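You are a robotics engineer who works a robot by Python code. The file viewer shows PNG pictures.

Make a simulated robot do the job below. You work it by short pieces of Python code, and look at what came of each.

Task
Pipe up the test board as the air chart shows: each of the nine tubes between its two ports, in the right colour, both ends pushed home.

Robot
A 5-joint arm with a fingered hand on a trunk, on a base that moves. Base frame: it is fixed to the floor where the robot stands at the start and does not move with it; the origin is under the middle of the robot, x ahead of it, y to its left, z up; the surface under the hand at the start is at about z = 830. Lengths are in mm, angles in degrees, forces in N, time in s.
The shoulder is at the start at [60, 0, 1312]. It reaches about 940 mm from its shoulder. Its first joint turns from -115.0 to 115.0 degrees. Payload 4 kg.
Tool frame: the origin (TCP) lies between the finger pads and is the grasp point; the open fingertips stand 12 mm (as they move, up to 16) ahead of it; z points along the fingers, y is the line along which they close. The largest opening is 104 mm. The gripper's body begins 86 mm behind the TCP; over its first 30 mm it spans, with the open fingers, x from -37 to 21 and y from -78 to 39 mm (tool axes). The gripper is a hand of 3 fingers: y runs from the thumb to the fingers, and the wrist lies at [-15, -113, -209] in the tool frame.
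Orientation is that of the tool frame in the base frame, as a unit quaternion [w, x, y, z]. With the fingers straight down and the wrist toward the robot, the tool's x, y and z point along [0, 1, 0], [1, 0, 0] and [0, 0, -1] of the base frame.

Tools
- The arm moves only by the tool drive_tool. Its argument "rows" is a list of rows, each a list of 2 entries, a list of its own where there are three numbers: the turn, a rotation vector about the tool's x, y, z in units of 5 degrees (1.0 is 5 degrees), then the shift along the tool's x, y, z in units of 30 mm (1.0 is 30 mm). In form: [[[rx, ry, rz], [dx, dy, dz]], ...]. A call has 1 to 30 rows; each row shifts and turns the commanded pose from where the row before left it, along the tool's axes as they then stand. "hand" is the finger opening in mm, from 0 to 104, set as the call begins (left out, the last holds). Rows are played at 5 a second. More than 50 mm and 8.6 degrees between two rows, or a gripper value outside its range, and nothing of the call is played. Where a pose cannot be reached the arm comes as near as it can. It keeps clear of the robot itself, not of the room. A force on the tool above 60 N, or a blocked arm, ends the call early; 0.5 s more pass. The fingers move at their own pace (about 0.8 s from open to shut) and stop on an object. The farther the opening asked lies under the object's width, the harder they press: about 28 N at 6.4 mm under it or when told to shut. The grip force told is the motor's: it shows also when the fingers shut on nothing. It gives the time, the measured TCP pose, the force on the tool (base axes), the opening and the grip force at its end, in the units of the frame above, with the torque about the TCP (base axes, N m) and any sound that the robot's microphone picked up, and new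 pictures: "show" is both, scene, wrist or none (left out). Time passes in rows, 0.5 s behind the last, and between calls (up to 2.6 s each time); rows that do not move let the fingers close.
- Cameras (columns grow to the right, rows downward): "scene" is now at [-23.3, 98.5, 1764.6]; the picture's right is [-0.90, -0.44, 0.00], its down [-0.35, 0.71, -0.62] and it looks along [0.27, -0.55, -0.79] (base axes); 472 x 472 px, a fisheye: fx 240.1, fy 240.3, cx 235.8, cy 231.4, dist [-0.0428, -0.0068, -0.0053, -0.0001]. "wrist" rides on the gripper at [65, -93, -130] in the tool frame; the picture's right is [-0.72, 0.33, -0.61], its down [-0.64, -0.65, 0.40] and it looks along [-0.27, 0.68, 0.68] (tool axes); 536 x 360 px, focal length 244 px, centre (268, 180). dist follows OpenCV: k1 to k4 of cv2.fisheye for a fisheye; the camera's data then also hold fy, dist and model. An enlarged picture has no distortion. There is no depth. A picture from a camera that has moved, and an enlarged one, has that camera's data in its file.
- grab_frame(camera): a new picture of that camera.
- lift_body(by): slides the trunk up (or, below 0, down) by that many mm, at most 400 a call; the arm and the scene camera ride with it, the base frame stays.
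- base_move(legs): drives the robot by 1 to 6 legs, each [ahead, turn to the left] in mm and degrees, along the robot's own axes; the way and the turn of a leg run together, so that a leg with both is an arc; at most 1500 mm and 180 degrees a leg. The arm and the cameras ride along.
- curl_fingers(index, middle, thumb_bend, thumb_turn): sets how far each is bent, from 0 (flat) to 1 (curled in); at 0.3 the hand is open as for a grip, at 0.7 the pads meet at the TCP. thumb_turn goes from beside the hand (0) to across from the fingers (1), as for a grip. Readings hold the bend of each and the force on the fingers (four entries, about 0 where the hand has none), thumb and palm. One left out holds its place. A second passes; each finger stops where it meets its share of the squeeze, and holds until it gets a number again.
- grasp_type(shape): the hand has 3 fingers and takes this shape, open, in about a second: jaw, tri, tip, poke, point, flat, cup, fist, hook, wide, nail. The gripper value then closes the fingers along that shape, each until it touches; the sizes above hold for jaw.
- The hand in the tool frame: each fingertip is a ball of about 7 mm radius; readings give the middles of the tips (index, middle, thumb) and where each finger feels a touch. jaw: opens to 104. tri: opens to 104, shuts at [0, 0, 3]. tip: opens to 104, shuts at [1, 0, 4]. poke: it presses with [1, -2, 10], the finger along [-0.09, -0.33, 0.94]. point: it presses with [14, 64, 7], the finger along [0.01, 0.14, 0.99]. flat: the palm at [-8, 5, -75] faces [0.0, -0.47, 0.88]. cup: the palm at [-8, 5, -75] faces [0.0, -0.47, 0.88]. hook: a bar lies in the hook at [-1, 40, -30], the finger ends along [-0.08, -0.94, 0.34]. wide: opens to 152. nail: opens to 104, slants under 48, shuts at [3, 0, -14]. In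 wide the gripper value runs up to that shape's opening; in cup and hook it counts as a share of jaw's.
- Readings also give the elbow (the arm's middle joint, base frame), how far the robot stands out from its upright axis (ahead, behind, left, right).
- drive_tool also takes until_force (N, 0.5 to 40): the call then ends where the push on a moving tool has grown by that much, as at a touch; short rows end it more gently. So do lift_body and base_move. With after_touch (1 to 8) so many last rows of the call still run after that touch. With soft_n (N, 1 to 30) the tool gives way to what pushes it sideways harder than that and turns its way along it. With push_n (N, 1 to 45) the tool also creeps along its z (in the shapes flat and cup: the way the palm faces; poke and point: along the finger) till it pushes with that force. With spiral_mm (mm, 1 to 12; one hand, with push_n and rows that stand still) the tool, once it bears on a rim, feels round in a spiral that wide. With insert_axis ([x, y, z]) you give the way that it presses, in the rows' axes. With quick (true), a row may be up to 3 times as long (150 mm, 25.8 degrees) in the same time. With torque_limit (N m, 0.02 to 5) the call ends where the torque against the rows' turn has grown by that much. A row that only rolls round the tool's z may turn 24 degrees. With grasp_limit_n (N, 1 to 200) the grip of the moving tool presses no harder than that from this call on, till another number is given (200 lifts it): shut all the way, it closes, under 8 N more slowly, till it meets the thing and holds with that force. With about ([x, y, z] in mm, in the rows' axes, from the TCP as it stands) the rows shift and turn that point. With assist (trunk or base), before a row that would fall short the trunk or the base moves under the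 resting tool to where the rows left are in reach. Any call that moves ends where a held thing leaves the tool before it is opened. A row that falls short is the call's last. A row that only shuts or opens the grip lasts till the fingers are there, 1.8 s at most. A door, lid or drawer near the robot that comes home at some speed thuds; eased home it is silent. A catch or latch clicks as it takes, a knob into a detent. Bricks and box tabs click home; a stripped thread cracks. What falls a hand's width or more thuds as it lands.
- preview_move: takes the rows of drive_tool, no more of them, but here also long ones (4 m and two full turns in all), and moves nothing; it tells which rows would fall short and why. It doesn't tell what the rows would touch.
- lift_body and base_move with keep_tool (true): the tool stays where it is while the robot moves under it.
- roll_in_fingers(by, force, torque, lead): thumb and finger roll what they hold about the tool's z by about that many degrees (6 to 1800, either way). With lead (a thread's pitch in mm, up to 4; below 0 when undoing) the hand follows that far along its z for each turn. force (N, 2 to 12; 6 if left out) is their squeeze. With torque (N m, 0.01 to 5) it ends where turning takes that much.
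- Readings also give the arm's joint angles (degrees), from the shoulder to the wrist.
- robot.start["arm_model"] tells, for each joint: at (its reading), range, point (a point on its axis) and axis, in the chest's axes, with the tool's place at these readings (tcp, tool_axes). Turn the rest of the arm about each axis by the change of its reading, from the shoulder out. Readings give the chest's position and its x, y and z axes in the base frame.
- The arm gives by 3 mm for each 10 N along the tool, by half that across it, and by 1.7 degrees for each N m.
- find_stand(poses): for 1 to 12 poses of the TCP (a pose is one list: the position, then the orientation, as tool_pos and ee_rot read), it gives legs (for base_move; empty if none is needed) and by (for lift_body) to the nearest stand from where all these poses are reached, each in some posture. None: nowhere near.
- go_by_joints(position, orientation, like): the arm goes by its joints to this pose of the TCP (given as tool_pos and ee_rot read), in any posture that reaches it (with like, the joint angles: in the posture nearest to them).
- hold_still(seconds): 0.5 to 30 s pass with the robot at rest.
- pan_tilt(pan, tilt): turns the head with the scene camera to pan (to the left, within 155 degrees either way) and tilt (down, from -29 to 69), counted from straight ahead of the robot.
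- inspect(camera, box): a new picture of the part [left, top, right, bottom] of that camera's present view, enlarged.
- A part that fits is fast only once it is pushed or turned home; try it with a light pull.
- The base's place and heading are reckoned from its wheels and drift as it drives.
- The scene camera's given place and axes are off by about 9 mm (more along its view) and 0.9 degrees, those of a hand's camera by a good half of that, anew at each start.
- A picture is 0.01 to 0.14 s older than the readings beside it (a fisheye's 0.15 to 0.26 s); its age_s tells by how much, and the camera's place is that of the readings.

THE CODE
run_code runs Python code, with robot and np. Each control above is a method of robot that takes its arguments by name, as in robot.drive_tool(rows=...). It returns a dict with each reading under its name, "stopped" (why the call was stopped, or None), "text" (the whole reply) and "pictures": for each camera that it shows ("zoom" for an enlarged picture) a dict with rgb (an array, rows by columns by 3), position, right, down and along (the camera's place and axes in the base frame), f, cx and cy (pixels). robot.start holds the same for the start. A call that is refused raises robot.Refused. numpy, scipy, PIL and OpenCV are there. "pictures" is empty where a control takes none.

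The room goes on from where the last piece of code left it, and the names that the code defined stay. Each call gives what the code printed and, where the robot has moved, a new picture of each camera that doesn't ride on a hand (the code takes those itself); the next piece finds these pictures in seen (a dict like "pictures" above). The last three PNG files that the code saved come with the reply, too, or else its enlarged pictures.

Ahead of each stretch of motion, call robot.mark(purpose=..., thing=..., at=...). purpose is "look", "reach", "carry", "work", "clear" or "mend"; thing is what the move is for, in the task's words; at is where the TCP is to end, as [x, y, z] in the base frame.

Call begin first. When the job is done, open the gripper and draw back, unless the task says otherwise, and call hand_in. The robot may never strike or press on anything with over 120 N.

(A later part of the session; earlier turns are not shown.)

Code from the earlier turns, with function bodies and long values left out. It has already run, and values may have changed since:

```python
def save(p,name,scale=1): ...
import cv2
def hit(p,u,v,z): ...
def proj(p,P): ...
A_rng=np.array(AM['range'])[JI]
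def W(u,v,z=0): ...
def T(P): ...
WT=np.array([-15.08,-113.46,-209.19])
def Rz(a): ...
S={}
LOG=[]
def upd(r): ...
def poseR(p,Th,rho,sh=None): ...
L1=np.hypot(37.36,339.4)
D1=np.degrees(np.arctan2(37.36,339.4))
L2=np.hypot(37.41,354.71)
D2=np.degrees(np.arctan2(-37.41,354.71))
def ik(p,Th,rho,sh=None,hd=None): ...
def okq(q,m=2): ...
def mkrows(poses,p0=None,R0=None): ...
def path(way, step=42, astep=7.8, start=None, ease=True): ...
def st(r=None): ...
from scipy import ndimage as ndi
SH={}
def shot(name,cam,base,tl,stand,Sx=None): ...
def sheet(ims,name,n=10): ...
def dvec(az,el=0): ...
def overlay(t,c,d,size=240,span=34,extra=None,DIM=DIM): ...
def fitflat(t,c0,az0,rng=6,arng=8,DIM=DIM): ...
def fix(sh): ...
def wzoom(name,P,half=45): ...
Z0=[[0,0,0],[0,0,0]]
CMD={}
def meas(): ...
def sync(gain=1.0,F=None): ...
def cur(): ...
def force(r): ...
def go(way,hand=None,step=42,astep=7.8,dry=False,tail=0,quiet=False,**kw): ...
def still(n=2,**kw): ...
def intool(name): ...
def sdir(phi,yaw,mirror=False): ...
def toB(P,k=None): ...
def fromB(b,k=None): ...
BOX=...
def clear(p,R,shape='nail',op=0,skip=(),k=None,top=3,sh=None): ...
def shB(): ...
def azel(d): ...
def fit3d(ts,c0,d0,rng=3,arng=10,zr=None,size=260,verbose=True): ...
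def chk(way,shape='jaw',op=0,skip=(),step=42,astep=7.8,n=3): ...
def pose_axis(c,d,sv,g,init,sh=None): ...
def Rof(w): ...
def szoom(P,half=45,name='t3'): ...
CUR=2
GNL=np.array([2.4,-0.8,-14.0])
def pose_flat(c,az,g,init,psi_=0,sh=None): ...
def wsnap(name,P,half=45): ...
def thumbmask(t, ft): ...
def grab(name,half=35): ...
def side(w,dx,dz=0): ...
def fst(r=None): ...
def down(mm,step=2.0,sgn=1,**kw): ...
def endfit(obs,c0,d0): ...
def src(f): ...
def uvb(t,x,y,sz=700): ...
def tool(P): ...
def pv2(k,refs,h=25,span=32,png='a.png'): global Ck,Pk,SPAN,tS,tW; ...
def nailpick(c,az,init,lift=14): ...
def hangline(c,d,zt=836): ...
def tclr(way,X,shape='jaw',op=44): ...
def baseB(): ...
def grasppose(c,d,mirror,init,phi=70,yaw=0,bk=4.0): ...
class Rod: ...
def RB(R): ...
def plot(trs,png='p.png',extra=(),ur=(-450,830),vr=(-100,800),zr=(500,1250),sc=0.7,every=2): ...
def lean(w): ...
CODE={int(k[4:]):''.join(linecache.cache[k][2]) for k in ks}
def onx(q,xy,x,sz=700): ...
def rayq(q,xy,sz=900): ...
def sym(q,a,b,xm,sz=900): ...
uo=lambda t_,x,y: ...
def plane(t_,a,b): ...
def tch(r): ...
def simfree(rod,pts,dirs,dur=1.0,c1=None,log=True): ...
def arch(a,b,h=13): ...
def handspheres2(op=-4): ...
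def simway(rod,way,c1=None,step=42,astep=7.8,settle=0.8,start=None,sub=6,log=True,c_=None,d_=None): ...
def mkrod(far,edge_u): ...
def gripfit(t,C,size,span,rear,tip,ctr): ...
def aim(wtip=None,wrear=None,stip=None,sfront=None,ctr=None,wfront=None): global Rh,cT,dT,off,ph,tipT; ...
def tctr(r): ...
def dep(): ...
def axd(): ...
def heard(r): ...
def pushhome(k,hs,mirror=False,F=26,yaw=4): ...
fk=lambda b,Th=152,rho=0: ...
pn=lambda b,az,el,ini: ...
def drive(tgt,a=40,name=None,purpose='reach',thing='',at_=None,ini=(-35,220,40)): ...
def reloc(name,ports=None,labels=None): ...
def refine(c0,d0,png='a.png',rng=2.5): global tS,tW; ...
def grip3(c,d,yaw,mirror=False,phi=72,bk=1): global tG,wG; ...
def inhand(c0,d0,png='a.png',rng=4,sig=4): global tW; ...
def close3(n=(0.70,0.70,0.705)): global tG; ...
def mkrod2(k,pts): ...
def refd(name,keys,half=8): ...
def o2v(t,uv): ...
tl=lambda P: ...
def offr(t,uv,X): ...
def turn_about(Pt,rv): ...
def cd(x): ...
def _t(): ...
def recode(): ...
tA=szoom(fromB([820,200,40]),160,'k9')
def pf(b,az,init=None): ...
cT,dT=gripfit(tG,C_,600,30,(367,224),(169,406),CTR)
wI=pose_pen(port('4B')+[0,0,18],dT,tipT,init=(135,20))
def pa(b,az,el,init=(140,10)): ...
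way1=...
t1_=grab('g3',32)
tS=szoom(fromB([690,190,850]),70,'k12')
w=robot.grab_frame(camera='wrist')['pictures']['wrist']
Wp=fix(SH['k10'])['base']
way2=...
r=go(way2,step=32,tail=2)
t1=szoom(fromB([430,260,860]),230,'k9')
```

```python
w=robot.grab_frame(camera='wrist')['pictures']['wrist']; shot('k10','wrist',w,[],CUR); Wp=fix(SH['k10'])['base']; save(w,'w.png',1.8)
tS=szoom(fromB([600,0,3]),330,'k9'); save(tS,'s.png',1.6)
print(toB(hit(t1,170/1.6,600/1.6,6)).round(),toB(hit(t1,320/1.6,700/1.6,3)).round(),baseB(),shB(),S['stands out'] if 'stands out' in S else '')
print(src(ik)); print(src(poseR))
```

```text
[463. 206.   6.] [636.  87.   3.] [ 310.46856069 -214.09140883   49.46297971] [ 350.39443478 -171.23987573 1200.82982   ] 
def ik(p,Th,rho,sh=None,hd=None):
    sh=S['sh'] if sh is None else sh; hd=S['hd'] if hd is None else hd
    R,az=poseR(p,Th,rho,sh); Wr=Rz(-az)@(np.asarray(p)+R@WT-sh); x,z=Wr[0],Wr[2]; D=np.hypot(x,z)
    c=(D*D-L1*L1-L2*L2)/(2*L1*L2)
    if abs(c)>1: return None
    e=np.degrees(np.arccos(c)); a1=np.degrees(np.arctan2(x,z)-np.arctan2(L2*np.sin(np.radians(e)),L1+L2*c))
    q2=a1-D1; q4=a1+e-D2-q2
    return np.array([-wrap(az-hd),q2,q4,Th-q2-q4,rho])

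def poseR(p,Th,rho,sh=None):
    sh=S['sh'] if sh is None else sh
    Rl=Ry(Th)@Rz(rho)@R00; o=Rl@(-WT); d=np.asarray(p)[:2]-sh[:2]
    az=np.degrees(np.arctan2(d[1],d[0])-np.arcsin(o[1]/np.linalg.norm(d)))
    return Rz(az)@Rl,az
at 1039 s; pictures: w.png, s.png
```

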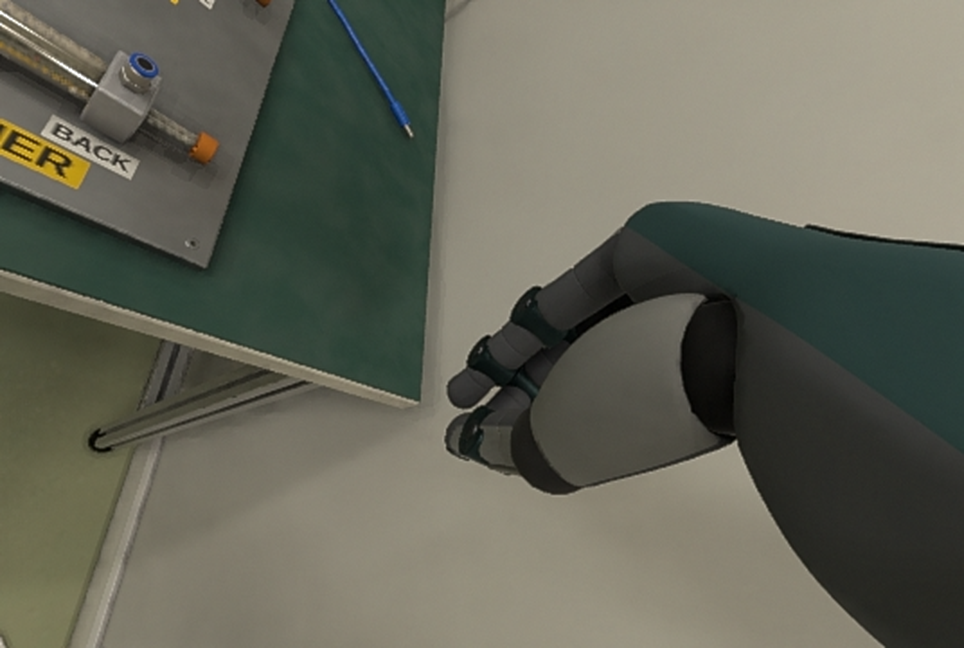

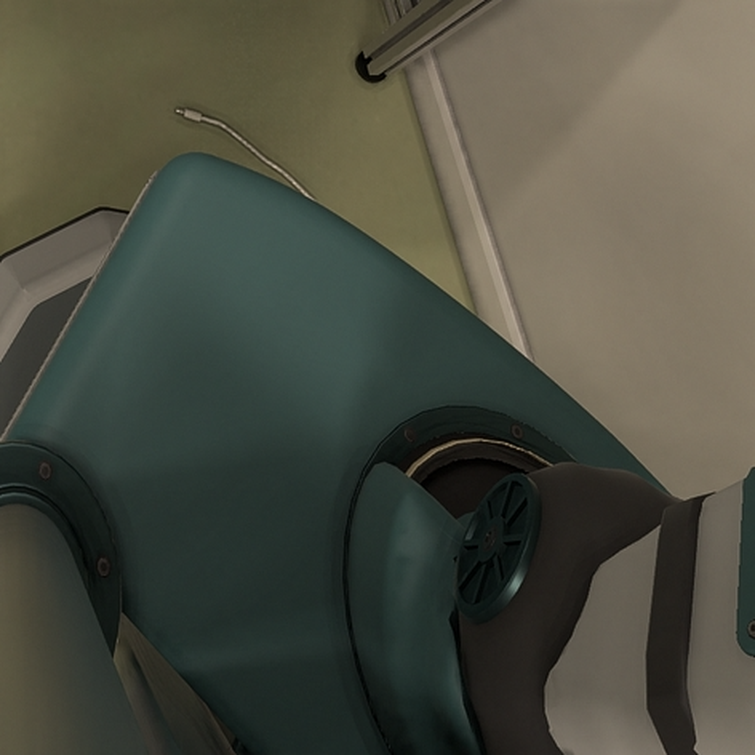

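```python
tS=szoom(fromB([463,206,6]),60,'f2'); c1,az1,sc=fitflat(tS,fromB([466,205,6]),160,rng=12,arng=20); print(toB(c1).round(1),az1,sc); sheet([overlay(tS,c1,dvec(az1),400,50)],'a.png',1)
print(L1,L2,D1,D2,WT,S['elbow'],toB(S['elbow']).round())
def elb(w,sh=None):
    sh=S['sh'] if sh is None else sh; q=ik(*w,sh=sh); R,az=poseR(*w,sh); a=np.radians(q[1]+D1); return sh+Rz(az)@np.array([L1*np.sin(a),0,L1*np.cos(a)]),w[0]+R@WT
print(toB(elb(cur())[0]).round())
for dz in (400,480,550,620):
    sh=S['sh']-[0,0,dz]; w=pose_flat(c1,az1,GNL,(143,0),sh=sh); q=ik(*w,sh=sh)
    print(dz,np.round(w[1:]),None if q is None else (q.round(),[toB(x).round().tolist() for x in elb(w,sh)]))
print(CODE[296][600:]); print(CODE[292][500:])
```

```text
[469.9 204.5   6. ] 158.72566561449293 0.6820001296484799
Traceback (most recent call last):
  File "code443", line 2, in <module>
    print(L1,L2,D1,D2,WT,S['elbow'],toB(S['elbow']).round())
                         ~^^^^^^^^^
KeyError: 'elbow'
at 1039 s; pictures: a.png
```

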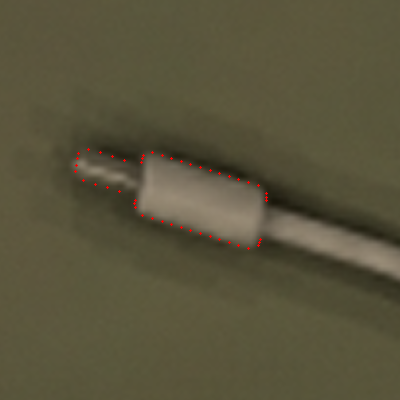

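```python
print(L1,L2,D1,D2,WT,toB(np.array(r['elbow'])).round())
def elb(w,sh=None):
    sh=S['sh'] if sh is None else sh; q=ik(*w,sh=sh); R,az=poseR(*w,sh); a=np.radians(q[1]+D1); return sh+Rz(az)@np.array([L1*np.sin(a),0,L1*np.cos(a)]),w[0]+R@WT
print(toB(elb(cur())[0]).round())
for dz in (300,400,480,550,620):
    sh=S['sh']-[0,0,dz]; w=pose_flat(c1,az1,GNL,(143,0),sh=sh); q=ik(*w,sh=sh)
    print(dz,np.round(w[1:]),None if q is None else (q.round(),[toB(x).round().tolist() for x in elb(w,sh)]))
print(CODE[296][600:]); print(CODE[292][500:])
for k in range(318,338):
    if 'lift_body' in CODE[k]: print('#--',k); print(CODE[k][:1500])
```

```text
341.4500396836995 356.67729420303726 6.281635166838876 -6.020525130657373 [ -15.08 -113.46 -209.19] [ 425.  -96. 1526.]
[ 426.  -96. 1525.]
300 [143.  -2.] None
400 [143.  -2.] (array([-21., 130.,  49., -36.,  -2.]), [[432.0, 52.0, 555.0], [447.0, 93.0, 202.0]])
480 [143.  -2.] (array([-21., 112.,  77., -46.,  -2.]), [[453.0, 111.0, 558.0], [447.0, 93.0, 202.0]])
550 [143.  -2.] (array([-21., 100.,  93., -50.,  -2.]), [[463.0, 137.0, 555.0], [447.0, 93.0, 202.0]])
620 [143.  -2.] (array([-21.,  88., 107., -53.,  -2.]), [[467.0, 149.0, 553.0], [447.0, 93.0, 202.0]])
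48,astep=8); fst(r)
if not r['stopped']:
    r=upd(robot.lift_body(by=400)); sync(); fst(r)
if not r['stopped']:
    r=go(over,step=48,astep=8); fst(r)
if not r['stopped']:
    r=still(2,hand=50,grasp_limit_n=200)
vv([-40,330,830],'c.png',300)
nd(),azel(P_-shL)[0].round(),np.linalg.norm((P_-shL)[:2]).round())
r=upd(robot.lift_body(by=-400)); sync(); st(r)
w=forkw(F0,az1); way=[(polar(8,490,350),165,0),(w[0]+[0,0,55],w[1],w[2])]
r=go(way,hand=104)
tW=wsnap('f1',c1,70); c2,az2,sc=fitflat(tW,c1,az1,rng=12,arng=12); print(T(c2-c1).round(1),az2,sc); sheet([overlay(tW,c2,dvec(az2),600,70)],'a.png',1)
#-- 333
up=[(fromB([535,-15,90]),135,-30),(fromB([520,30,330]),125,-60),(fromB([460,90,700]),120,-72),(fromB([310,220,925]),122,-72),(fromB([60,285,940]),122,-72),(fromB([-75,310,940]),120,-72),(fromB([-62,430,920]),120,-66),(fromB([-55,505,890]),124,-52)]
for w in up: q_=ik(*w,sh=shL); print(q_.round(),okq(q_),clear(w[0],poseR(*w,sh=shL)[0],'nail',12,top=1))
robot.mark(purpose='mend',thing='blue tube on the floor',at=[float(x) for x in wF[0]])
r=upd(robot.grasp_type(shape='nail'))
r=go([(polar(55,490,1000),135,-8),(fromB([520,-30,700]),143,0)],hand=26,step=48)
r=upd(robot.lift_body(by=-350)); sync(); st(r)
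r=go([(wF[0]+[0,0,70],wF[1],wF[2])],step=48)
tW=wsnap('f1',c1,60); c2,az2,sc=fitflat(tW,c1,az1,rng=12,arng=12); print(T(c2-c1).round(1),az2,sc); sheet([overlay(tW,c2,dvec(az2),600,70)],'a.png',1)

#-- 335
c0=fromB([-40,110,690]); tA=szoom(c0,70,'k11')
robot.mark(purpose='clear',thing='blue tube',at=[float(x) for x in S['p']+[0,0,350]])
r=upd(robot.lift_body(by=350)); sync(); st(r)
tB=szoom(c0,70,'k12')
sheet([cv2.resize(np.asarray(t_['rgb']),(700,700),interpolation=cv2.INTER_CUBIC) for t_ in (tA,tB)],'a.png',2)
print(src(fit3d)); print(src(endfit))
at 1039 s; pictures: none, as the robot has not moved
```

```python
print(CODE[334])
shL=S['sh']-[0,0,400]
def armclr(way,sh=None,start=None):
    sh=S['sh'] if sh is None else sh; pts=[start or cur()]+list(way); out=[]
    for a,b in zip(pts[:-1],pts[1:]):
        for t_ in np.linspace(0,1,8):
            w=(a[0]*(1-t_)+b[0]*t_,a[1]*(1-t_)+b[1]*t_,a[2]*(1-t_)+b[2]*t_); q=ik(*w,sh=sh)
            if not okq(q,1): out.append((-999,toB(w[0]).round().tolist())); continue
            e,wr=elb(w,sh); P=toB(np.r_[[sh+(e-sh)*s for s in (.5,.75,1)],[e+(wr-e)*s for s in (.25,.5,.75,1)]]); b_=BOX['table']
            qq=np.maximum(np.array(b_[0::2])-P,P-np.array(b_[1::2])); d=np.linalg.norm(np.maximum(qq,0),axis=1)-65; dw=842-P[:,0]-65
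            out.append((round(float(min(d.min(),dw.min()))),toB(w[0]).round().tolist()))
    print('arm clearance',sorted(out)[:2])
wF=pose_flat(c1,az1,GNL,(143,0),sh=shL)
wayA=[(fromB([700,60,930]),140,-10),(fromB([700,20,700]),143,0)]
wayB=[(fromB([610,110,170]),143,0),(wF[0]+[0,0,70],wF[1],wF[2])]
chk(wayA,'nail',26); armclr(wayA); armclr(wayB,shL,(fromB([700,20,300]),143,0))
up=[(fromB([520,160,70]),138,25),(fromB([640,70,330]),127,60),(fromB([690,40,700]),120,72),(fromB([700,90,930]),120,72),(fromB([695,260,945]),120,72),(fromB([685,420,920]),120,66),(fromB([678,495,890]),124,52)]
armclr(up,shL,wF)
for w in up: q_=ik(*w,sh=shL); R_=poseR(*w,sh=shL)[0]; print(q_.round(),okq(q_),np.round(azel(R_[:,0])),clear(w[0],R_,'nail',12,top=2))
```

```text
robot.mark(purpose='mend',thing='blue tube from the floor',at=[float(x) for x in up[-1][0]])
wF=nailpick(c2,az2,wF[1:],lift=10)
assert S['finger_gap']>3
r=go(up,step=66,astep=10,quick=True); fst(r)
if not r['stopped']:
    r=still(2,hand=50,grasp_limit_n=200)
vv([-40,330,830],'c.png',300)

10 rows; least [(88.1, 'index-wallR', 6), (88.3, 'index-wallR', 7), (90.5, 'index-wallR', 5)] IK bad [] q end [ 23.  73. 121. -51.  -0.]
arm clearance [(126, [700.0, 20.0, 700.0]), (135, [700.0, 26.0, 733.0])]
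arm clearance [(74, [571.0, 137.0, 139.0]), (76, [551.0, 150.0, 124.0])]
arm clearance [(-999, [661.0, 57.0, 489.0]), (-999, [669.0, 53.0, 541.0])]
[ -9. 117.  78. -57.  25.] True [126.  16.] [('index-PB', 118.9), ('index-PO', 149.5)]
[ 15.  84. 127. -84.  60.] True [75. 44.] [('index-wallR', 153.6), ('thumb-PB', 241.4)]
[ 23.   1. 160. -42.  72.] False [56. 55.] [('index-wallR', 114.5), ('thumb-table', 165.6)]
[ 18. -27. 135.  12.  72.] False [62. 55.] [('index-wallR', 100.0), ('thumb-table', 156.8)]
[  2.  -7. 116.  11.  72.] True [77. 55.] [('index-wallR', 93.8), ('thumb-pusher', 114.7)]
[-8. 16. 93. 11. 66.] True [96. 52.] [('thumb-board', 91.1), ('index-table', 91.5)]
[-11.  29.  75.  20.  52.] True [112.  41.] [('thumb-jaw', 53.6), ('thumb-board', 61.9)]
at 1039 s; pictures: none, as the robot has not moved
```

```python
up=[(fromB([530,165,70]),138,25),(fromB([680,125,330]),130,60),(fromB([725,125,600]),130,72),(fromB([725,135,800]),130,72),(fromB([722,160,935]),128,72),(fromB([700,290,945]),122,72),(fromB([685,420,920]),120,66),(fromB([678,495,890]),124,52)]
armclr(up,shL,wF)
for w in up: q_=ik(*w,sh=shL); R_=poseR(*w,sh=shL)[0]; print(q_.round(),okq(q_),np.round(azel(R_[:,0])),clear(w[0],R_,'nail',12,top=2))
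robot.mark(purpose='mend',thing='white tube on the floor',at=[float(x) for x in wF[0]])
r=upd(robot.grasp_type(shape='nail'))
r=go(wayA,hand=26,step=48,quiet=True); print(r['stopped'])
r=upd(robot.lift_body(by=-400)); sync(); st(r)
wF=pose_flat(c1,az1,GNL,(143,0))
r=go([wayB[0],(wF[0]+W(0,0,70),wF[1],wF[2])],step=48)
tW=wsnap('f1',c1,60); c2,az2,sc=fitflat(tW,c1,az1,rng=12,arng=12); print(T(c2-c1).round(1),az2,sc); tS=szoom(fromB([620,50,3]),330,'k9')
sheet([overlay(tW,c2,dvec(az2),600,70),cv2.resize(np.asarray(tS['rgb']),(600,600))],'a.png',2)
```

```text
arm clearance [(81, [616.0, 142.0, 219.0]), (85, [594.0, 148.0, 181.0])]
[ -8. 117.  77. -55.  25.] True [125.  16.] [('index-PB', 116.2), ('index-PO', 152.0)]
[ 12.  78. 120. -68.  60.] True [76. 42.] [('index-wallR', 110.4), ('cam-PB', 199.9)]
[ 16.  26. 142. -38.  72.] True [57. 47.] [('index-wallR', 69.7), ('cam-table', 98.1)]
[ 15.  -6. 135.   1.  72.] True [58. 47.] [('thumb-table', 66.3), ('index-wallR', 68.9)]
[ 12. -13. 120.  22.  72.] True [62. 49.] [('index-wallR', 70.8), ('index-table', 118.8)]
[  0.  -2. 110.  14.  72.] True [77. 54.] [('index-wallR', 87.2), ('thumb-pusher', 109.3)]
[-8. 16. 93. 11. 66.] True [96. 52.] [('thumb-board', 91.1), ('index-table', 91.5)]
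[-11.  29.  75.  20.  52.] True [112.  41.] [('thumb-jaw', 53.6), ('thumb-board', 61.9)]
None
t 1048.3 uvz [709.7 -12.9 299. ] Th 143.2 rho 0.5 off -0.35 F [ 0.5 -0.6 -0.4] gap 25.8 grip 0.1 sh [ 352. -185.  803.] hd 46.3 q [ 23.1  73.8 121.  -51.6   0. ] None
t 1050.5 uvz [498.2 183.7  61.1] Th 143.0 rho -2.9 off 0.18 F [-0.2 -0.1 -0.3] gap 25.8 grip 0.1 sh [ 352. -185.  803.] hd 46.3 q [-20.3 114.6  73.2 -44.8  -2.7] None
  err [ 1.6 -0.2 -0.6] 0.08 deg ff [0.  0.  0.1 0.  0.  0. ] 
[0.2 0.9 0. ] 158.31588702584756 0.6010990461050193
at 1050 s; pictures: scene, a.png
```

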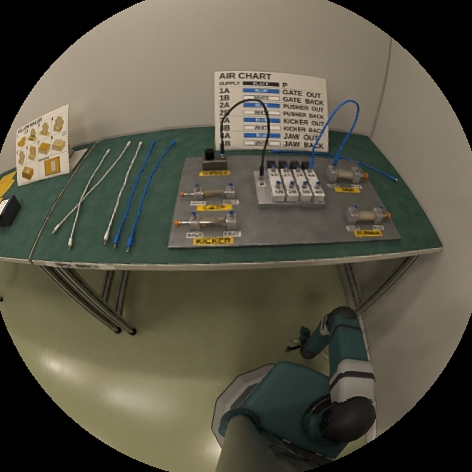

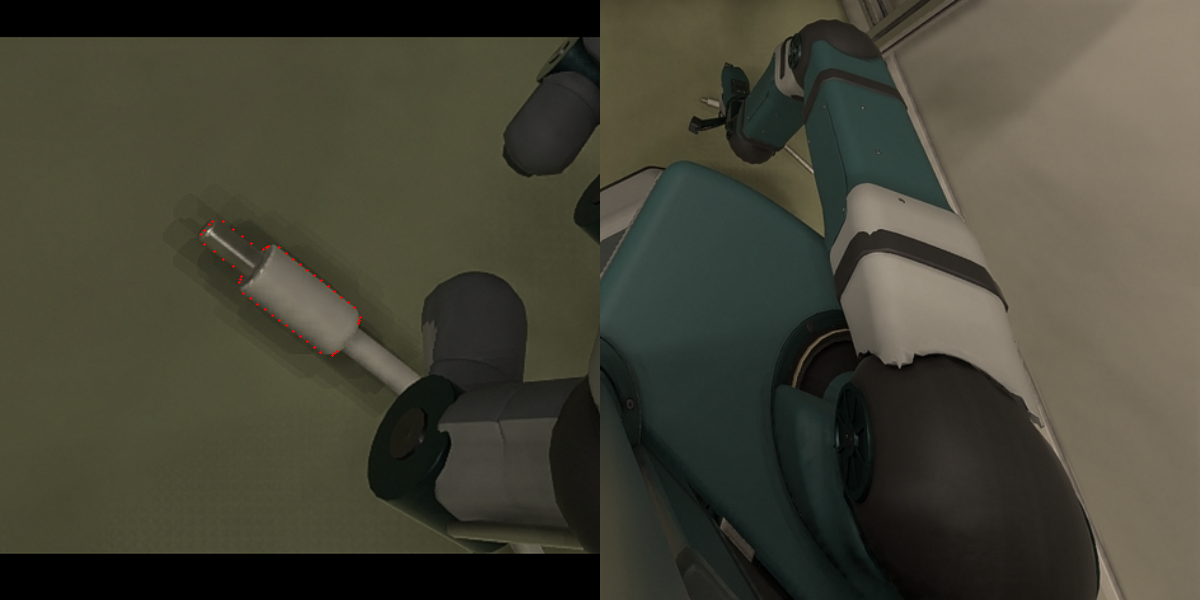

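```python
robot.mark(purpose='mend',thing='white tube from the floor',at=[float(x) for x in up[-1][0]])
wF=nailpick(c2,az2,wF[1:],lift=10)
assert S['finger_gap']>3
r=go(up,step=66,astep=10,quick=True); fst(r)
if not r['stopped']:
    r=still(2,hand=50,grasp_limit_n=200)
tA=szoom(fromB([680,250,780]),300,'k11'); save(tA,'s.png',1.8)
```

```text
press [-0.1 -0.9  2.1] [-0.3  0.2 -0.2]
t 1055.0 bend [0.75, 0.99, 0.5, 1.0] tips [[3.8, 9.1, -14.0], [-8.5, -3.5, -56.1], [3.4, -13.6, -15.3]] ff [8.4, 0.0, 5.7, 0.0] gap 6.8 grip 7.3 ([[4.3, 7.8, -11.6], None, [2.8, -6.7, -14.3]], None)
[0.7 0.8 2.8]
t 1055.8 bend [0.75, 1.0, 0.5, 1.0] tips [[3.8, 9.1, -14.0], [-9.3, -2.7, -57.8], [3.4, -13.6, -15.3]] ff [5.6, 0.1, 5.7, 0.0] gap 6.5 grip 6.5 ([[3.6, 5.5, -13.4], None, [3.4, -6.5, -14.3]], None)
[-0.9  0.6  0.4] None
t 1057.1 uvz [505.3 174.1  11.3] Th 142.1 rho 3.2 off 0.04 F [ 0.1 -0.5 -1.1] gap 6.5 grip 7.1 sh [ 352. -185.  803.] hd 46.3 q [-18.1 125.7  57.6 -41.2   3.4] None
  err [-212.  -288.9 -878.5] 56.23 deg ff [5.3 0.1 0.1 0.1 5.6 0. ] [[4.6, 5.6, -12.2], None, [3.5, -7.1, -13.4]]
t 1057.1 bend [0.75, 1.0, 0.5, 1.0] tips [[3.8, 9.1, -14.0], [-9.3, -2.7, -57.8], [3.4, -13.6, -15.3]] ff [5.3, 0.1, 5.6, 0.0] gap 6.5 grip 7.1 ([[4.6, 5.6, -12.2], None, [3.5, -7.1, -13.4]], None)
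t 1058.7 uvz [505.3 173.9  11.2] Th 142.1 rho 3.2 off 0.04 F [-1.1 -0.1 -0.1] gap 49.9 grip 0.1 sh [ 352. -185.  803.] hd 46.3 q [-18.1 125.7  57.6 -41.2   3.4] None
  meanF [ 0.1 -0.2  0.1] ff [0.1 0.  0.1 0.  0.  0. ] tips [[0.1, 31.7, -13.0], [-8.6, -4.5, -47.5], [0.4, -33.0, -13.1]] 
Traceback (most recent call last):
  File "code447", line 7, in <module>
    tA=szoom(fromB([680,250,780]),300,'k11'); save(tA,'s.png',1.8)
  File "code64", line 7, in szoom
    SH[name]['tiles'].append(zoom([uv[0]-k,uv[1]-k,uv[0]+k,uv[1]+k])); return fix(SH[name])['tiles'][-1]
                             ~~~~^^^^^^^^^^^^^^^^^^^^^^^^^^^^^^^^^^^
  File "code3", line 44, in zoom
    return robot.inspect(camera=cam,box=[int(b) for b in box])['pictures']['zoom']
           ~~~~~~~~~~~~~^^^^^^^^^^^^^^^^^^^^^^^^^^^^^^^^^^^^^^
Refused: 498 is not a number from 0 to 472
at 1059 s; pictures: scene
```

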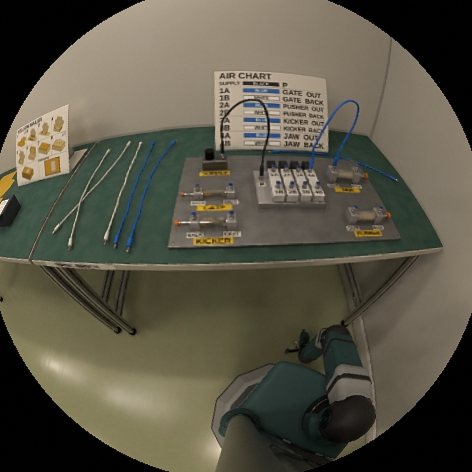

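```python
print([ (L['clock'],str(L.get('text',''))[-300:]) for L in LOG[-3:]])
sync()
def prev(way,step=45,astep=8):
    p0,th0,rh0=cur(); Z,poses=path(way,step,astep,start=np.r_[p0,th0,rh0]); rows=mkrows(poses,CMD['p'],CMD['R']); print(len(rows),robot.preview_move(rows=rows[:30])['text'][:700])
prev(up,66,10)
```

```text
[(array(1055.8), ''), (array(1057.1), ''), (array(1058.7), '')]
25 would fall short: row 1, 2, 3, 4, 5, 6, 7, 8, 9, 10, 11, 12, 13, 14, 15, 16, 17, 18, 19, 20, 21, 22 (row 1: the arm would meet the robot's body; short by 9.0 mm and 4.0 degrees; another posture of the arm reaches the last pose; with assist the robot looks for a place from which the rows are in reach)
fingertips at the last pose, as now bent (base frame): [[111.0, -874.0, 903.0], [85.0, -834.0, 921.0], [118.0, -810.0, 899.0]]
at 1059 s; pictures: scene
```

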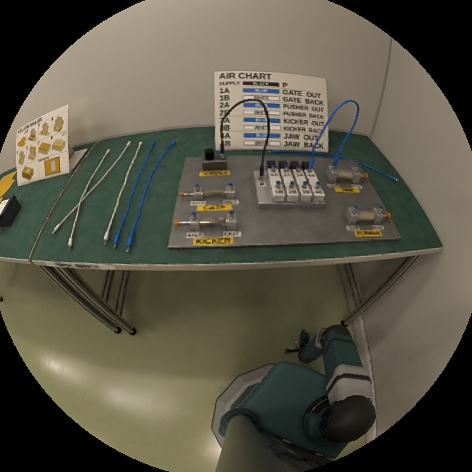

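```python
def prev(way,step=45,astep=8):
    p0,th0,rh0=cur(); Z,poses=path(way,step,astep,start=np.r_[p0,th0,rh0]); rows=mkrows(poses,CMD['p'],CMD['R']); t=robot.preview_move(rows=rows[:30])['text'].split('\n')[0]; print(len(rows),t[:300]); return 'short' not in t
up=[(fromB([490,215,110]),143,8),(fromB([590,200,290]),137,40),(fromB([700,135,480]),131,66),(fromB([725,125,630]),130,72),(fromB([725,135,800]),130,72),(fromB([722,160,935]),128,72),(fromB([700,290,945]),122,72),(fromB([685,420,920]),120,66),(fromB([678,495,890]),124,52)]
armclr(up); prev(up,66,10); chk(up,'nail',12)
tW=wsnap('f1',c2,60); c3,az3,sc=fitflat(tW,c2,az2,rng=14,arng=16); print(T(c3-c2).round(1),az3,sc,tool(c3).round(1)); sheet([overlay(tW,c3,dvec(az3),600,60)],'a.png',1)
```

```text
arm clearance [(25, [547.0, 206.0, 213.0]), (26, [533.0, 209.0, 187.0])]
24 every row is in reach
35 rows; least [(46.6, 'index-PB', 3), (50.9, 'index-PB', 2), (53.2, 'index-PB', 4)] IK bad [] q end [-11.  29.  75.  20.  52.]
[  7.  -10.6   0. ] 157.19093593235192 0.5667139007711305 [ 4.1 -1.6  5.5]
at 1059 s; pictures: scene, a.png
```

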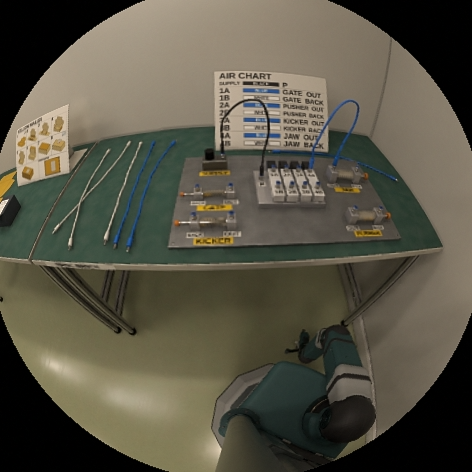

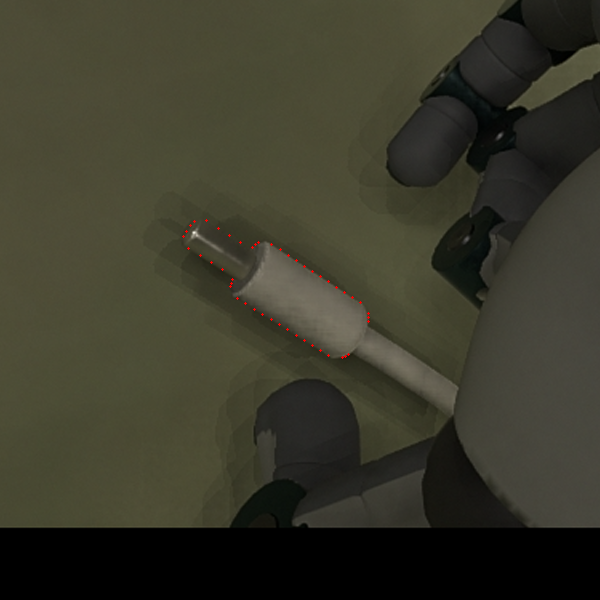

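```python
up=[(fromB([492,208,110]),144,8),(fromB([595,178,290]),139,38),(fromB([700,130,480]),131,66)]+up[3:]
armclr(up); assert prev(up,66,10)
def nailpick(c,az,init,lift=14,hover=True):
    w=pose_flat(c,az,GNL,init); way=([(w[0]+[0,0,25],w[1],w[2])] if hover else [])+[(w[0]+[0,0,5],w[1],w[2])]
    assert prev(way+[(w[0]+[0,0,-1],w[1],w[2])])
    r=go(way,hand=23,step=25,quiet=True)
    ax_=[float(x) for x in CMD['R'].T@[0,0,-1]]
    r=upd(robot.drive_tool(rows=[Z0]*4,push_n=3,insert_axis=ax_)); print('press',(S['p']-w[0]).round(1),T(force(r)).round(1))
    r=upd(robot.drive_tool(rows=[Z0]*5,push_n=3,insert_axis=ax_,hand=0,grasp_limit_n=7)); fst(r); print(T(force(r)).round(1))
    sync(1,force(r)); r=down(-lift,7); sync(); fst(r); print(T(force(r)).round(1),r['stopped'])
    return w
def arrived(w,tol=6): return np.linalg.norm(S['p']-w[0])<tol
wF=nailpick(c3,az3,cur()[1:],lift=10,hover=False)
assert S['finger_gap']>3
r=go(up,step=66,astep=10,quick=True); fst(r)
if not r['stopped'] and arrived(up[-1]):
    r=still(2,hand=50,grasp_limit_n=200)
else: print(r['text'][-300:]); sync()
tA=szoom(fromB([640,250,780]),220,'k11'); save(tA,'s.png',1.8)
```

```text
arm clearance [(28, [536.0, 195.0, 187.0]), (29, [551.0, 191.0, 213.0])]
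24 every row is in reach
2 every row is in reach
press [ 0.6 -1.8  2.7] [-0.2  0.   0.3]
t 1063.1 bend [0.75, 1.0, 0.5, 1.0] tips [[4.2, 8.5, -14.5], [-9.2, -2.8, -58.8], [3.2, -12.8, -16.1]] ff [6.0, 0.0, 6.6, 0.0] gap 6.7 grip 7.7 ([[4.7, 4.0, -13.5], None, [2.5, -6.9, -13.9]], None)
[-0.1  0.5  3.2]
t 1063.9 bend [0.75, 1.0, 0.5, 1.0] tips [[4.2, 8.5, -14.5], [-8.9, -3.2, -59.8], [1.3, -12.9, -14.8]] ff [5.3, 0.0, 5.5, 0.1] gap 5.8 grip 7.5 ([[2.7, 3.7, -11.4], None, [3.0, -7.3, -13.4]], None)
[ 1.   0.  -0.2] None
t 1069.4 uvz [719.7 463.5 890.5] Th 124.0 rho 51.8 off 0.22 F [-0.1  0.5  0.1] gap 4.9 grip 6.8 sh [ 352. -185.  803.] hd 46.3 q [-11.3  29.5  74.2  20.2  51.9] None
  err [2.5 0.5 1.8] 0.11 deg ff [6.  0.  0.1 0.  5.9 0. ] [[2.5, 3.6, -9.0], None, [2.0, -6.2, -11.0]]
t 1069.4 bend [0.75, 1.0, 0.5, 1.0] tips [[4.4, 7.7, -13.6], [-8.9, -3.2, -59.8], [2.2, -12.9, -14.1]] ff [6.0, 0.0, 5.9, 0.0] gap 4.9 grip 6.8 ([[2.5, 3.6, -9.0], None, [2.0, -6.2, -11.0]], None)
t 1071.2 uvz [718.8 464.2 890.2] Th 123.8 rho 52.1 off -0.07 F [ 0.   0.5 -1.3] gap 49.8 grip 0.0 sh [ 352. -185.  803.] hd 46.3 q [-11.3  29.5  74.5  19.9  52. ] None
  meanF [-0.1 -0.  -0.2] ff [0.  0.  0.  0.1 0.  0. ] tips [[0.0, 31.8, -13.4], [-9.2, -3.8, -47.9], [1.0, -33.8, -13.1]]
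at 1071 s; pictures: scene, s.png
```

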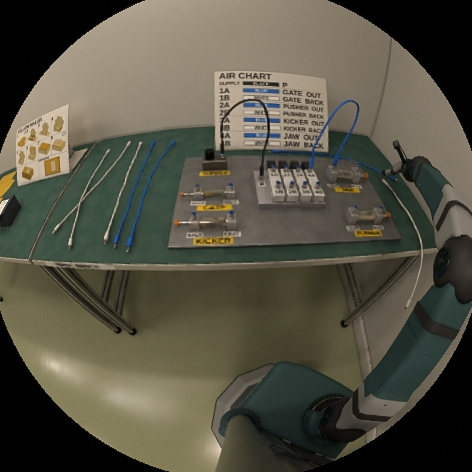

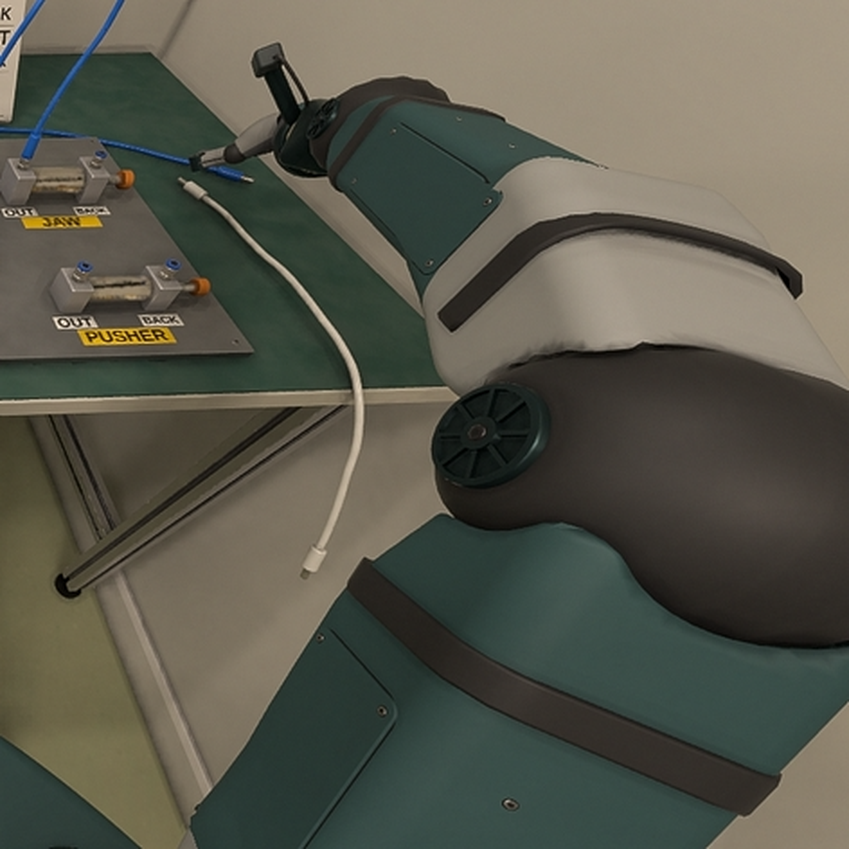

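```python
c0=hit(tA,315/1.8,558/1.8,690); print(toB(c0).round()); tA=szoom(c0,60,'k11')
robot.mark(purpose='reach',thing='white tube end for 4B',at=[float(x) for x in c0])
r=upd(robot.lift_body(by=400,keep_tool=True)); sync(); st(r)
tB=szoom(c0,60,'k12')
sheet([cv2.resize(np.asarray(t_['rgb']),(700,700),interpolation=cv2.INTER_CUBIC) for t_ in (tA,tB)],'a.png',2)
```

```text
[686. 101. 690.]
t 1073.7 uvz [718.8 464.4 890.2] Th 123.7 rho 52.0 off 0.11 F [-0.1 -0.7 -0.3] gap 49.8 grip 0.1 sh [ 352. -183.  819.] hd 46.3 q [-11.4  30.   76.3  17.5  52. ] None
at 1074 s; pictures: scene, a.png
```

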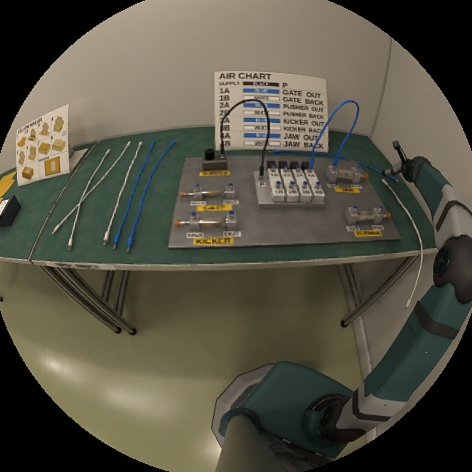

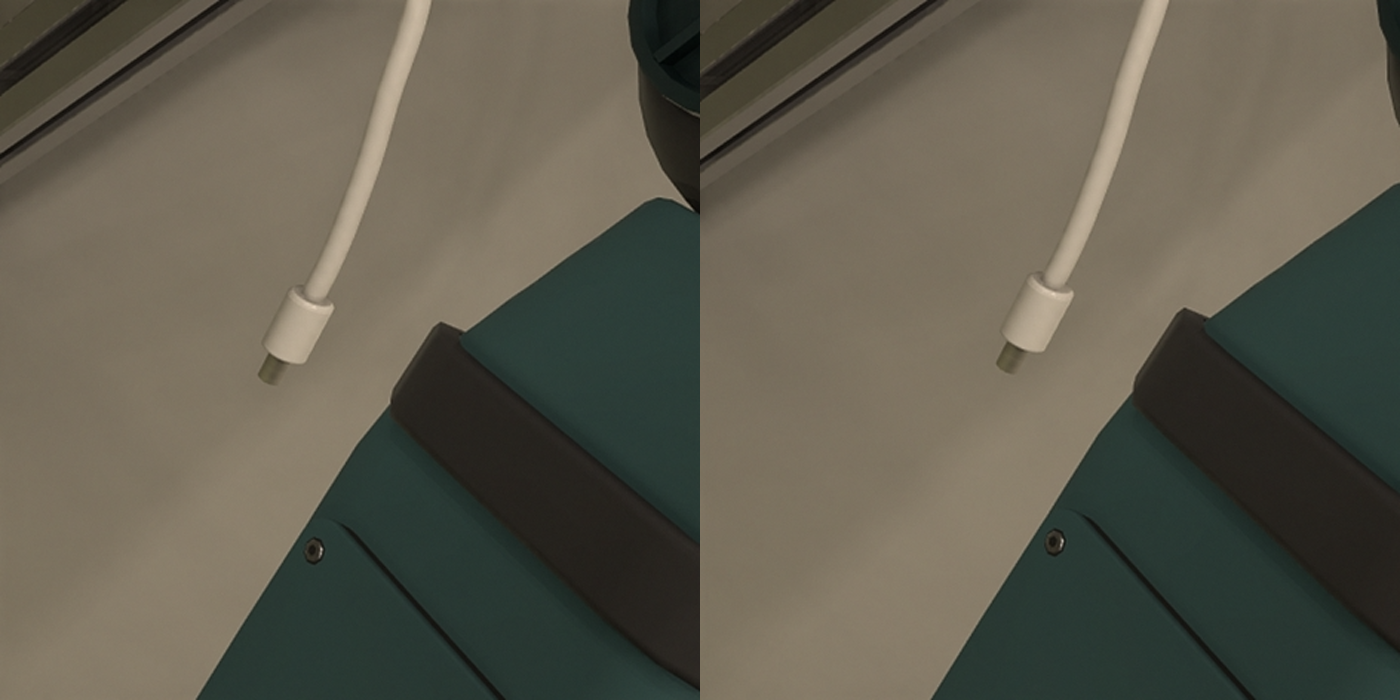

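```python
print(r['text'][-250:])
r=upd(robot.lift_body(by=382)); sync(); st(r)
tB=szoom(c0,60,'k12')
sheet([cv2.resize(np.asarray(t_['rgb']),(700,700),interpolation=cv2.INTER_CUBIC) for t_ in (tA,tB)],'a.png',2)
```

```text
658.0]
robot x, y, heading: [-333.2, -190.5, -68.0]
stands out: [830.0, 286.0, 326.0, 326.0]
chest position: [-334.4, -190.1, 818.4]
chest axes: [[0.374, -0.9274, 0.0001], [0.9274, 0.374, 0.0001], [-0.0001, 0.0001, 1.0]]
head pan, tilt: [37.9, 50.0]
t 1078.9 uvz [ 718.3  463.7 1273.3] Th 124.0 rho 52.1 off -0.10 F [ 0.5 -0.1 -0.1] gap 49.8 grip 0.1 sh [ 354. -184. 1200.] hd 46.3 q [-11.4  30.1  76.3  17.5  52.1] None
at 1079 s; pictures: scene, a.png
```

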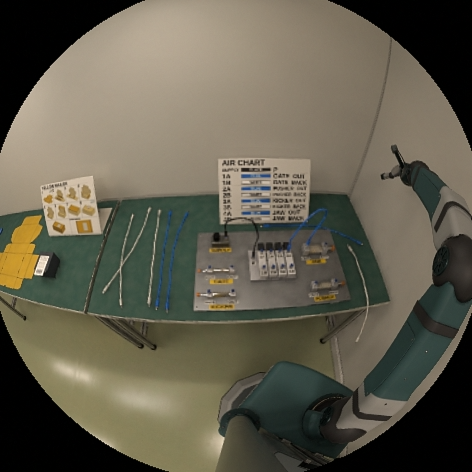

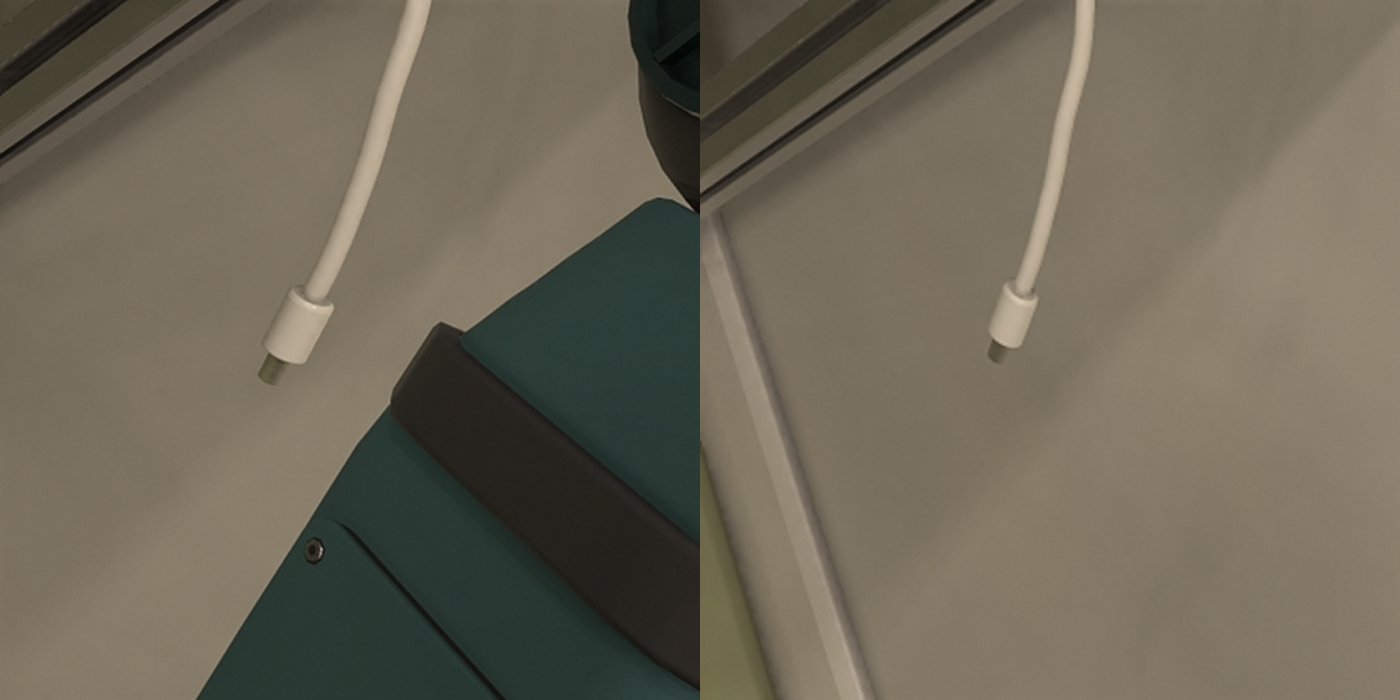

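```python
obs=[(tA,uvb(tA,268,378),26,.7),(tA,uvb(tA,283,351),12.7,.7),(tA,uvb(tA,314,298),-12.7,.7),(tB,uvb(tB,297,357),26,.7),(tB,uvb(tB,305,338),12.7,.7),(tB,uvb(tB,322,291),-12.7,.7)]
c,d=endfit(obs,c0,dvec(-95,-65)); cH,dH,ims=fit3d([tA,tB],c,d,rng=1.5,arng=5,size=300)
GT=np.array([0.5,0,3.5])
def tubepose(c,d,init,phi=74,yaw=-2,bk=21.5): return pose_axis(c-bk*d,d,sdir(phi,yaw),GT,init)
wG=tubepose(cH,dH,(155,-5)); print(np.round(wG[1:]),clear(wG[0],Rof(wG),'jaw',34))
XH=hangline(cH,dH)
way=[(fromB([705,250,1080]),138,25),(fromB([720,80,900]),148,5),(side(wG,70)[0]+W(0,-5,25),wG[1],wG[2]),side(wG,36)]
chk(way,'jaw',32); tclr(way,XH,op=32); armclr(way); assert prev(way)
r=upd(robot.grasp_type(shape='jaw'))
r=go(way,hand=32,step=45)
c,d=refine(cH,dH,rng=3.5); print(tool(c).round(1))
```

```text
B [682.4  99.2 692.6] az,el [-95. -65.] tip [682.   88.3 669.1] cost 1.8
B [683.5  99.6 690.4] az,el [-92.4 -65.8] scores [np.float64(0.46), np.float64(0.48)]
[157.  -5.] [('palm-table', 47.6), ('palm-wallR', 102.3), ('cam-board', 109.9)]
20 rows; least [(52.5, 'palm-wallR', 17), (55.0, 'middle-wallR', 16), (58.9, 'middle-wallR', 15)] IK bad [] q end [ 16.  67. 110. -20.  -5.]
tube clearance [(33.1, 'index', 52), (38.2, 'index', 51), (50.2, 'index', 50)] of 53
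arm clearance [(89, [732.0, 52.0, 741.0]), (89, [732.0, 52.0, 741.0])]
19 every row is in reach
t 1084.4 uvz [725.   51.2 712.9] Th 157.6 rho -4.4 off -0.11 F [-0.4  0.5 -0.4] gap 31.4 grip 0.0 sh [ 354. -184. 1200.] hd 46.3 q [ 15.7  67.1 109.7 -19.2  -4.7] None
  err [ 1.   2.2 -1.3] 0.19 deg ff [0.  0.  0.  0.1 0.1 0. ] 
wrist [-1.8 -0.7 -0.6] [-92. -66.] 0.46 scene [-0.5 -0.5 -0.3] [-89. -67.] 0.45
[29.2 -7.  25.2]
at 1084 s; pictures: scene, a.png
```

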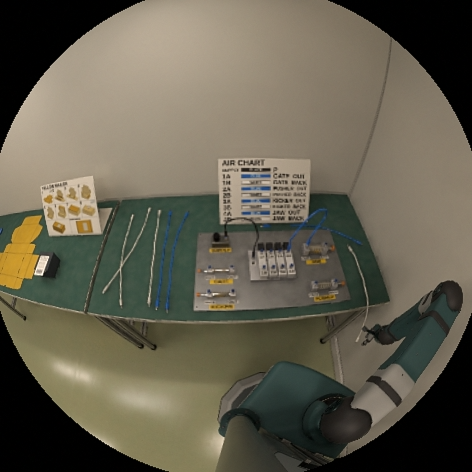

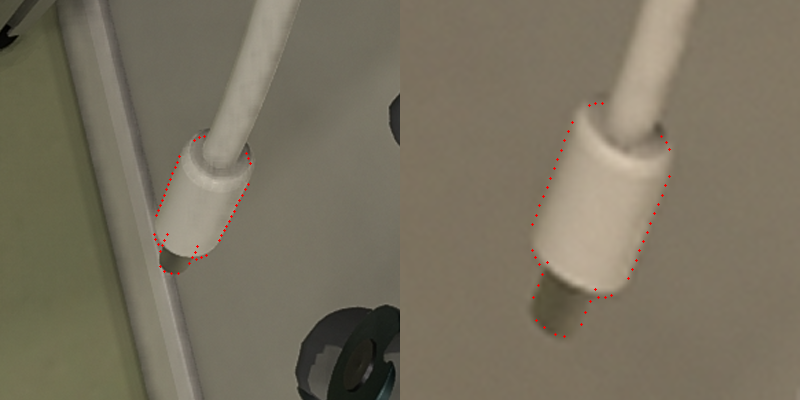

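```python
cH=c; dH=dvec(-91,-66); GT=np.array([-0.5,0,3.5])
wG=tubepose(cH,dH,cur()[1:],bk=21)
r=go([wG],step=16,hand=24,quiet=True); print(tool(cH-21*dH).round(1)); C2=np.array([-4,0,16.])
def grab2(name,half=42):
    w=robot.grab_frame(camera='wrist')['pictures']['wrist']; shot(name,'wrist',w,[],CUR); wzoom(name,S['p']+meas()[1]@C2,half); t=intool(name)
    t['occ']=ndi.gaussian_filter(thumbmask(t,S['fingertips']).astype('float32'),2); return t
a=grab2('g2')
r=upd(robot.drive_tool(rows=[Z0]*4,hand=0)); fst(r); b=grab2('g3')
r=upd(robot.hold_still(seconds=1.0)); fst(r); tG=grab2('g4'); tS=szoom(cH,40,'k12')
sheet([overlay(x,C2,None,480,38) for x in (a,b,tG)]+[overlay(tS,cH,dH,480,38)],'a.png',2)
```

```text
[ 0.1 -0.5  4.4]
t 1087.4 bend [0.7, 0.72, 0.7, 1.0] tips [[6.7, 3.7, 3.9], [-11.2, -0.9, 3.3], [-1.2, -5.6, 3.6]] ff [0.1, 0.1, 0.0, 0.0] gap 0.0 grip 10.9 ('', None)
t 1089.4 bend [0.71, 0.73, 0.7, 1.0] tips [[7.0, 1.1, 4.1], [-10.6, -2.6, 3.5], [-1.1, 2.0, 0.5]] ff [0.0, 0.0, 0.1, 0.0] gap 0.0 grip 26.4 ('', None)
at 1090 s; pictures: scene, a.png
```

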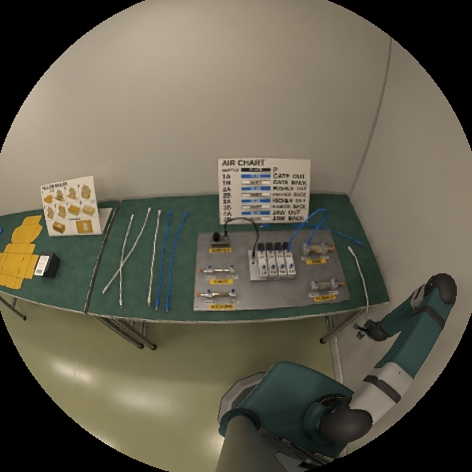

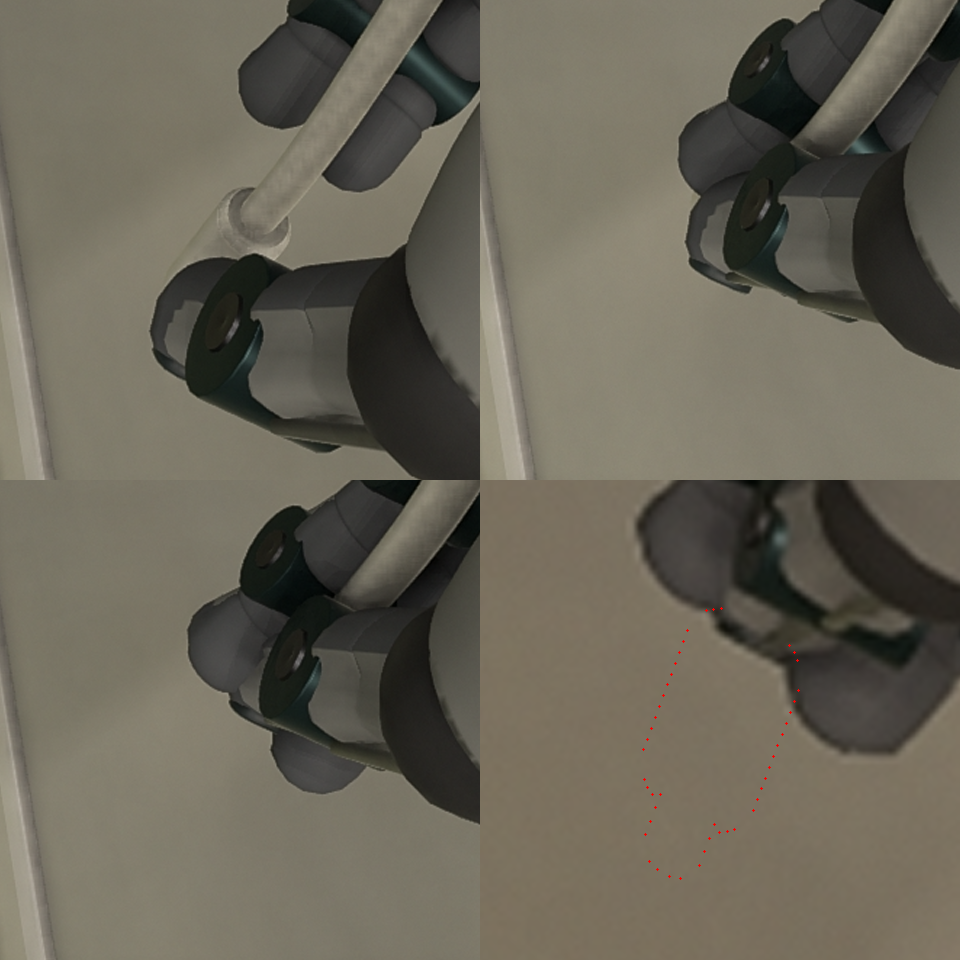

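```python
robot.mark(purpose='mend',thing='white tube end for 4B',at=[float(x) for x in wG[0]])
r=upd(robot.drive_tool(rows=[Z0]*4,hand=26)); fst(r)
tW=wsnap('k10',cH,45); tS=szoom(cH,45,'k12')
sheet([overlay(x,cH,dH,600,42) for x in (tW,tS)],'a.png',2)
```

```text
t 1091.4 bend [0.6, 0.61, 0.6, 1.0] tips [[5.5, 20.1, 3.9], [-11.2, 18.2, 4.1], [-0.2, -22.3, 4.2]] ff [0.0, 0.1, 0.1, 0.1] gap 24.8 grip 0.0 ('', None)
at 1092 s; pictures: scene, a.png
```

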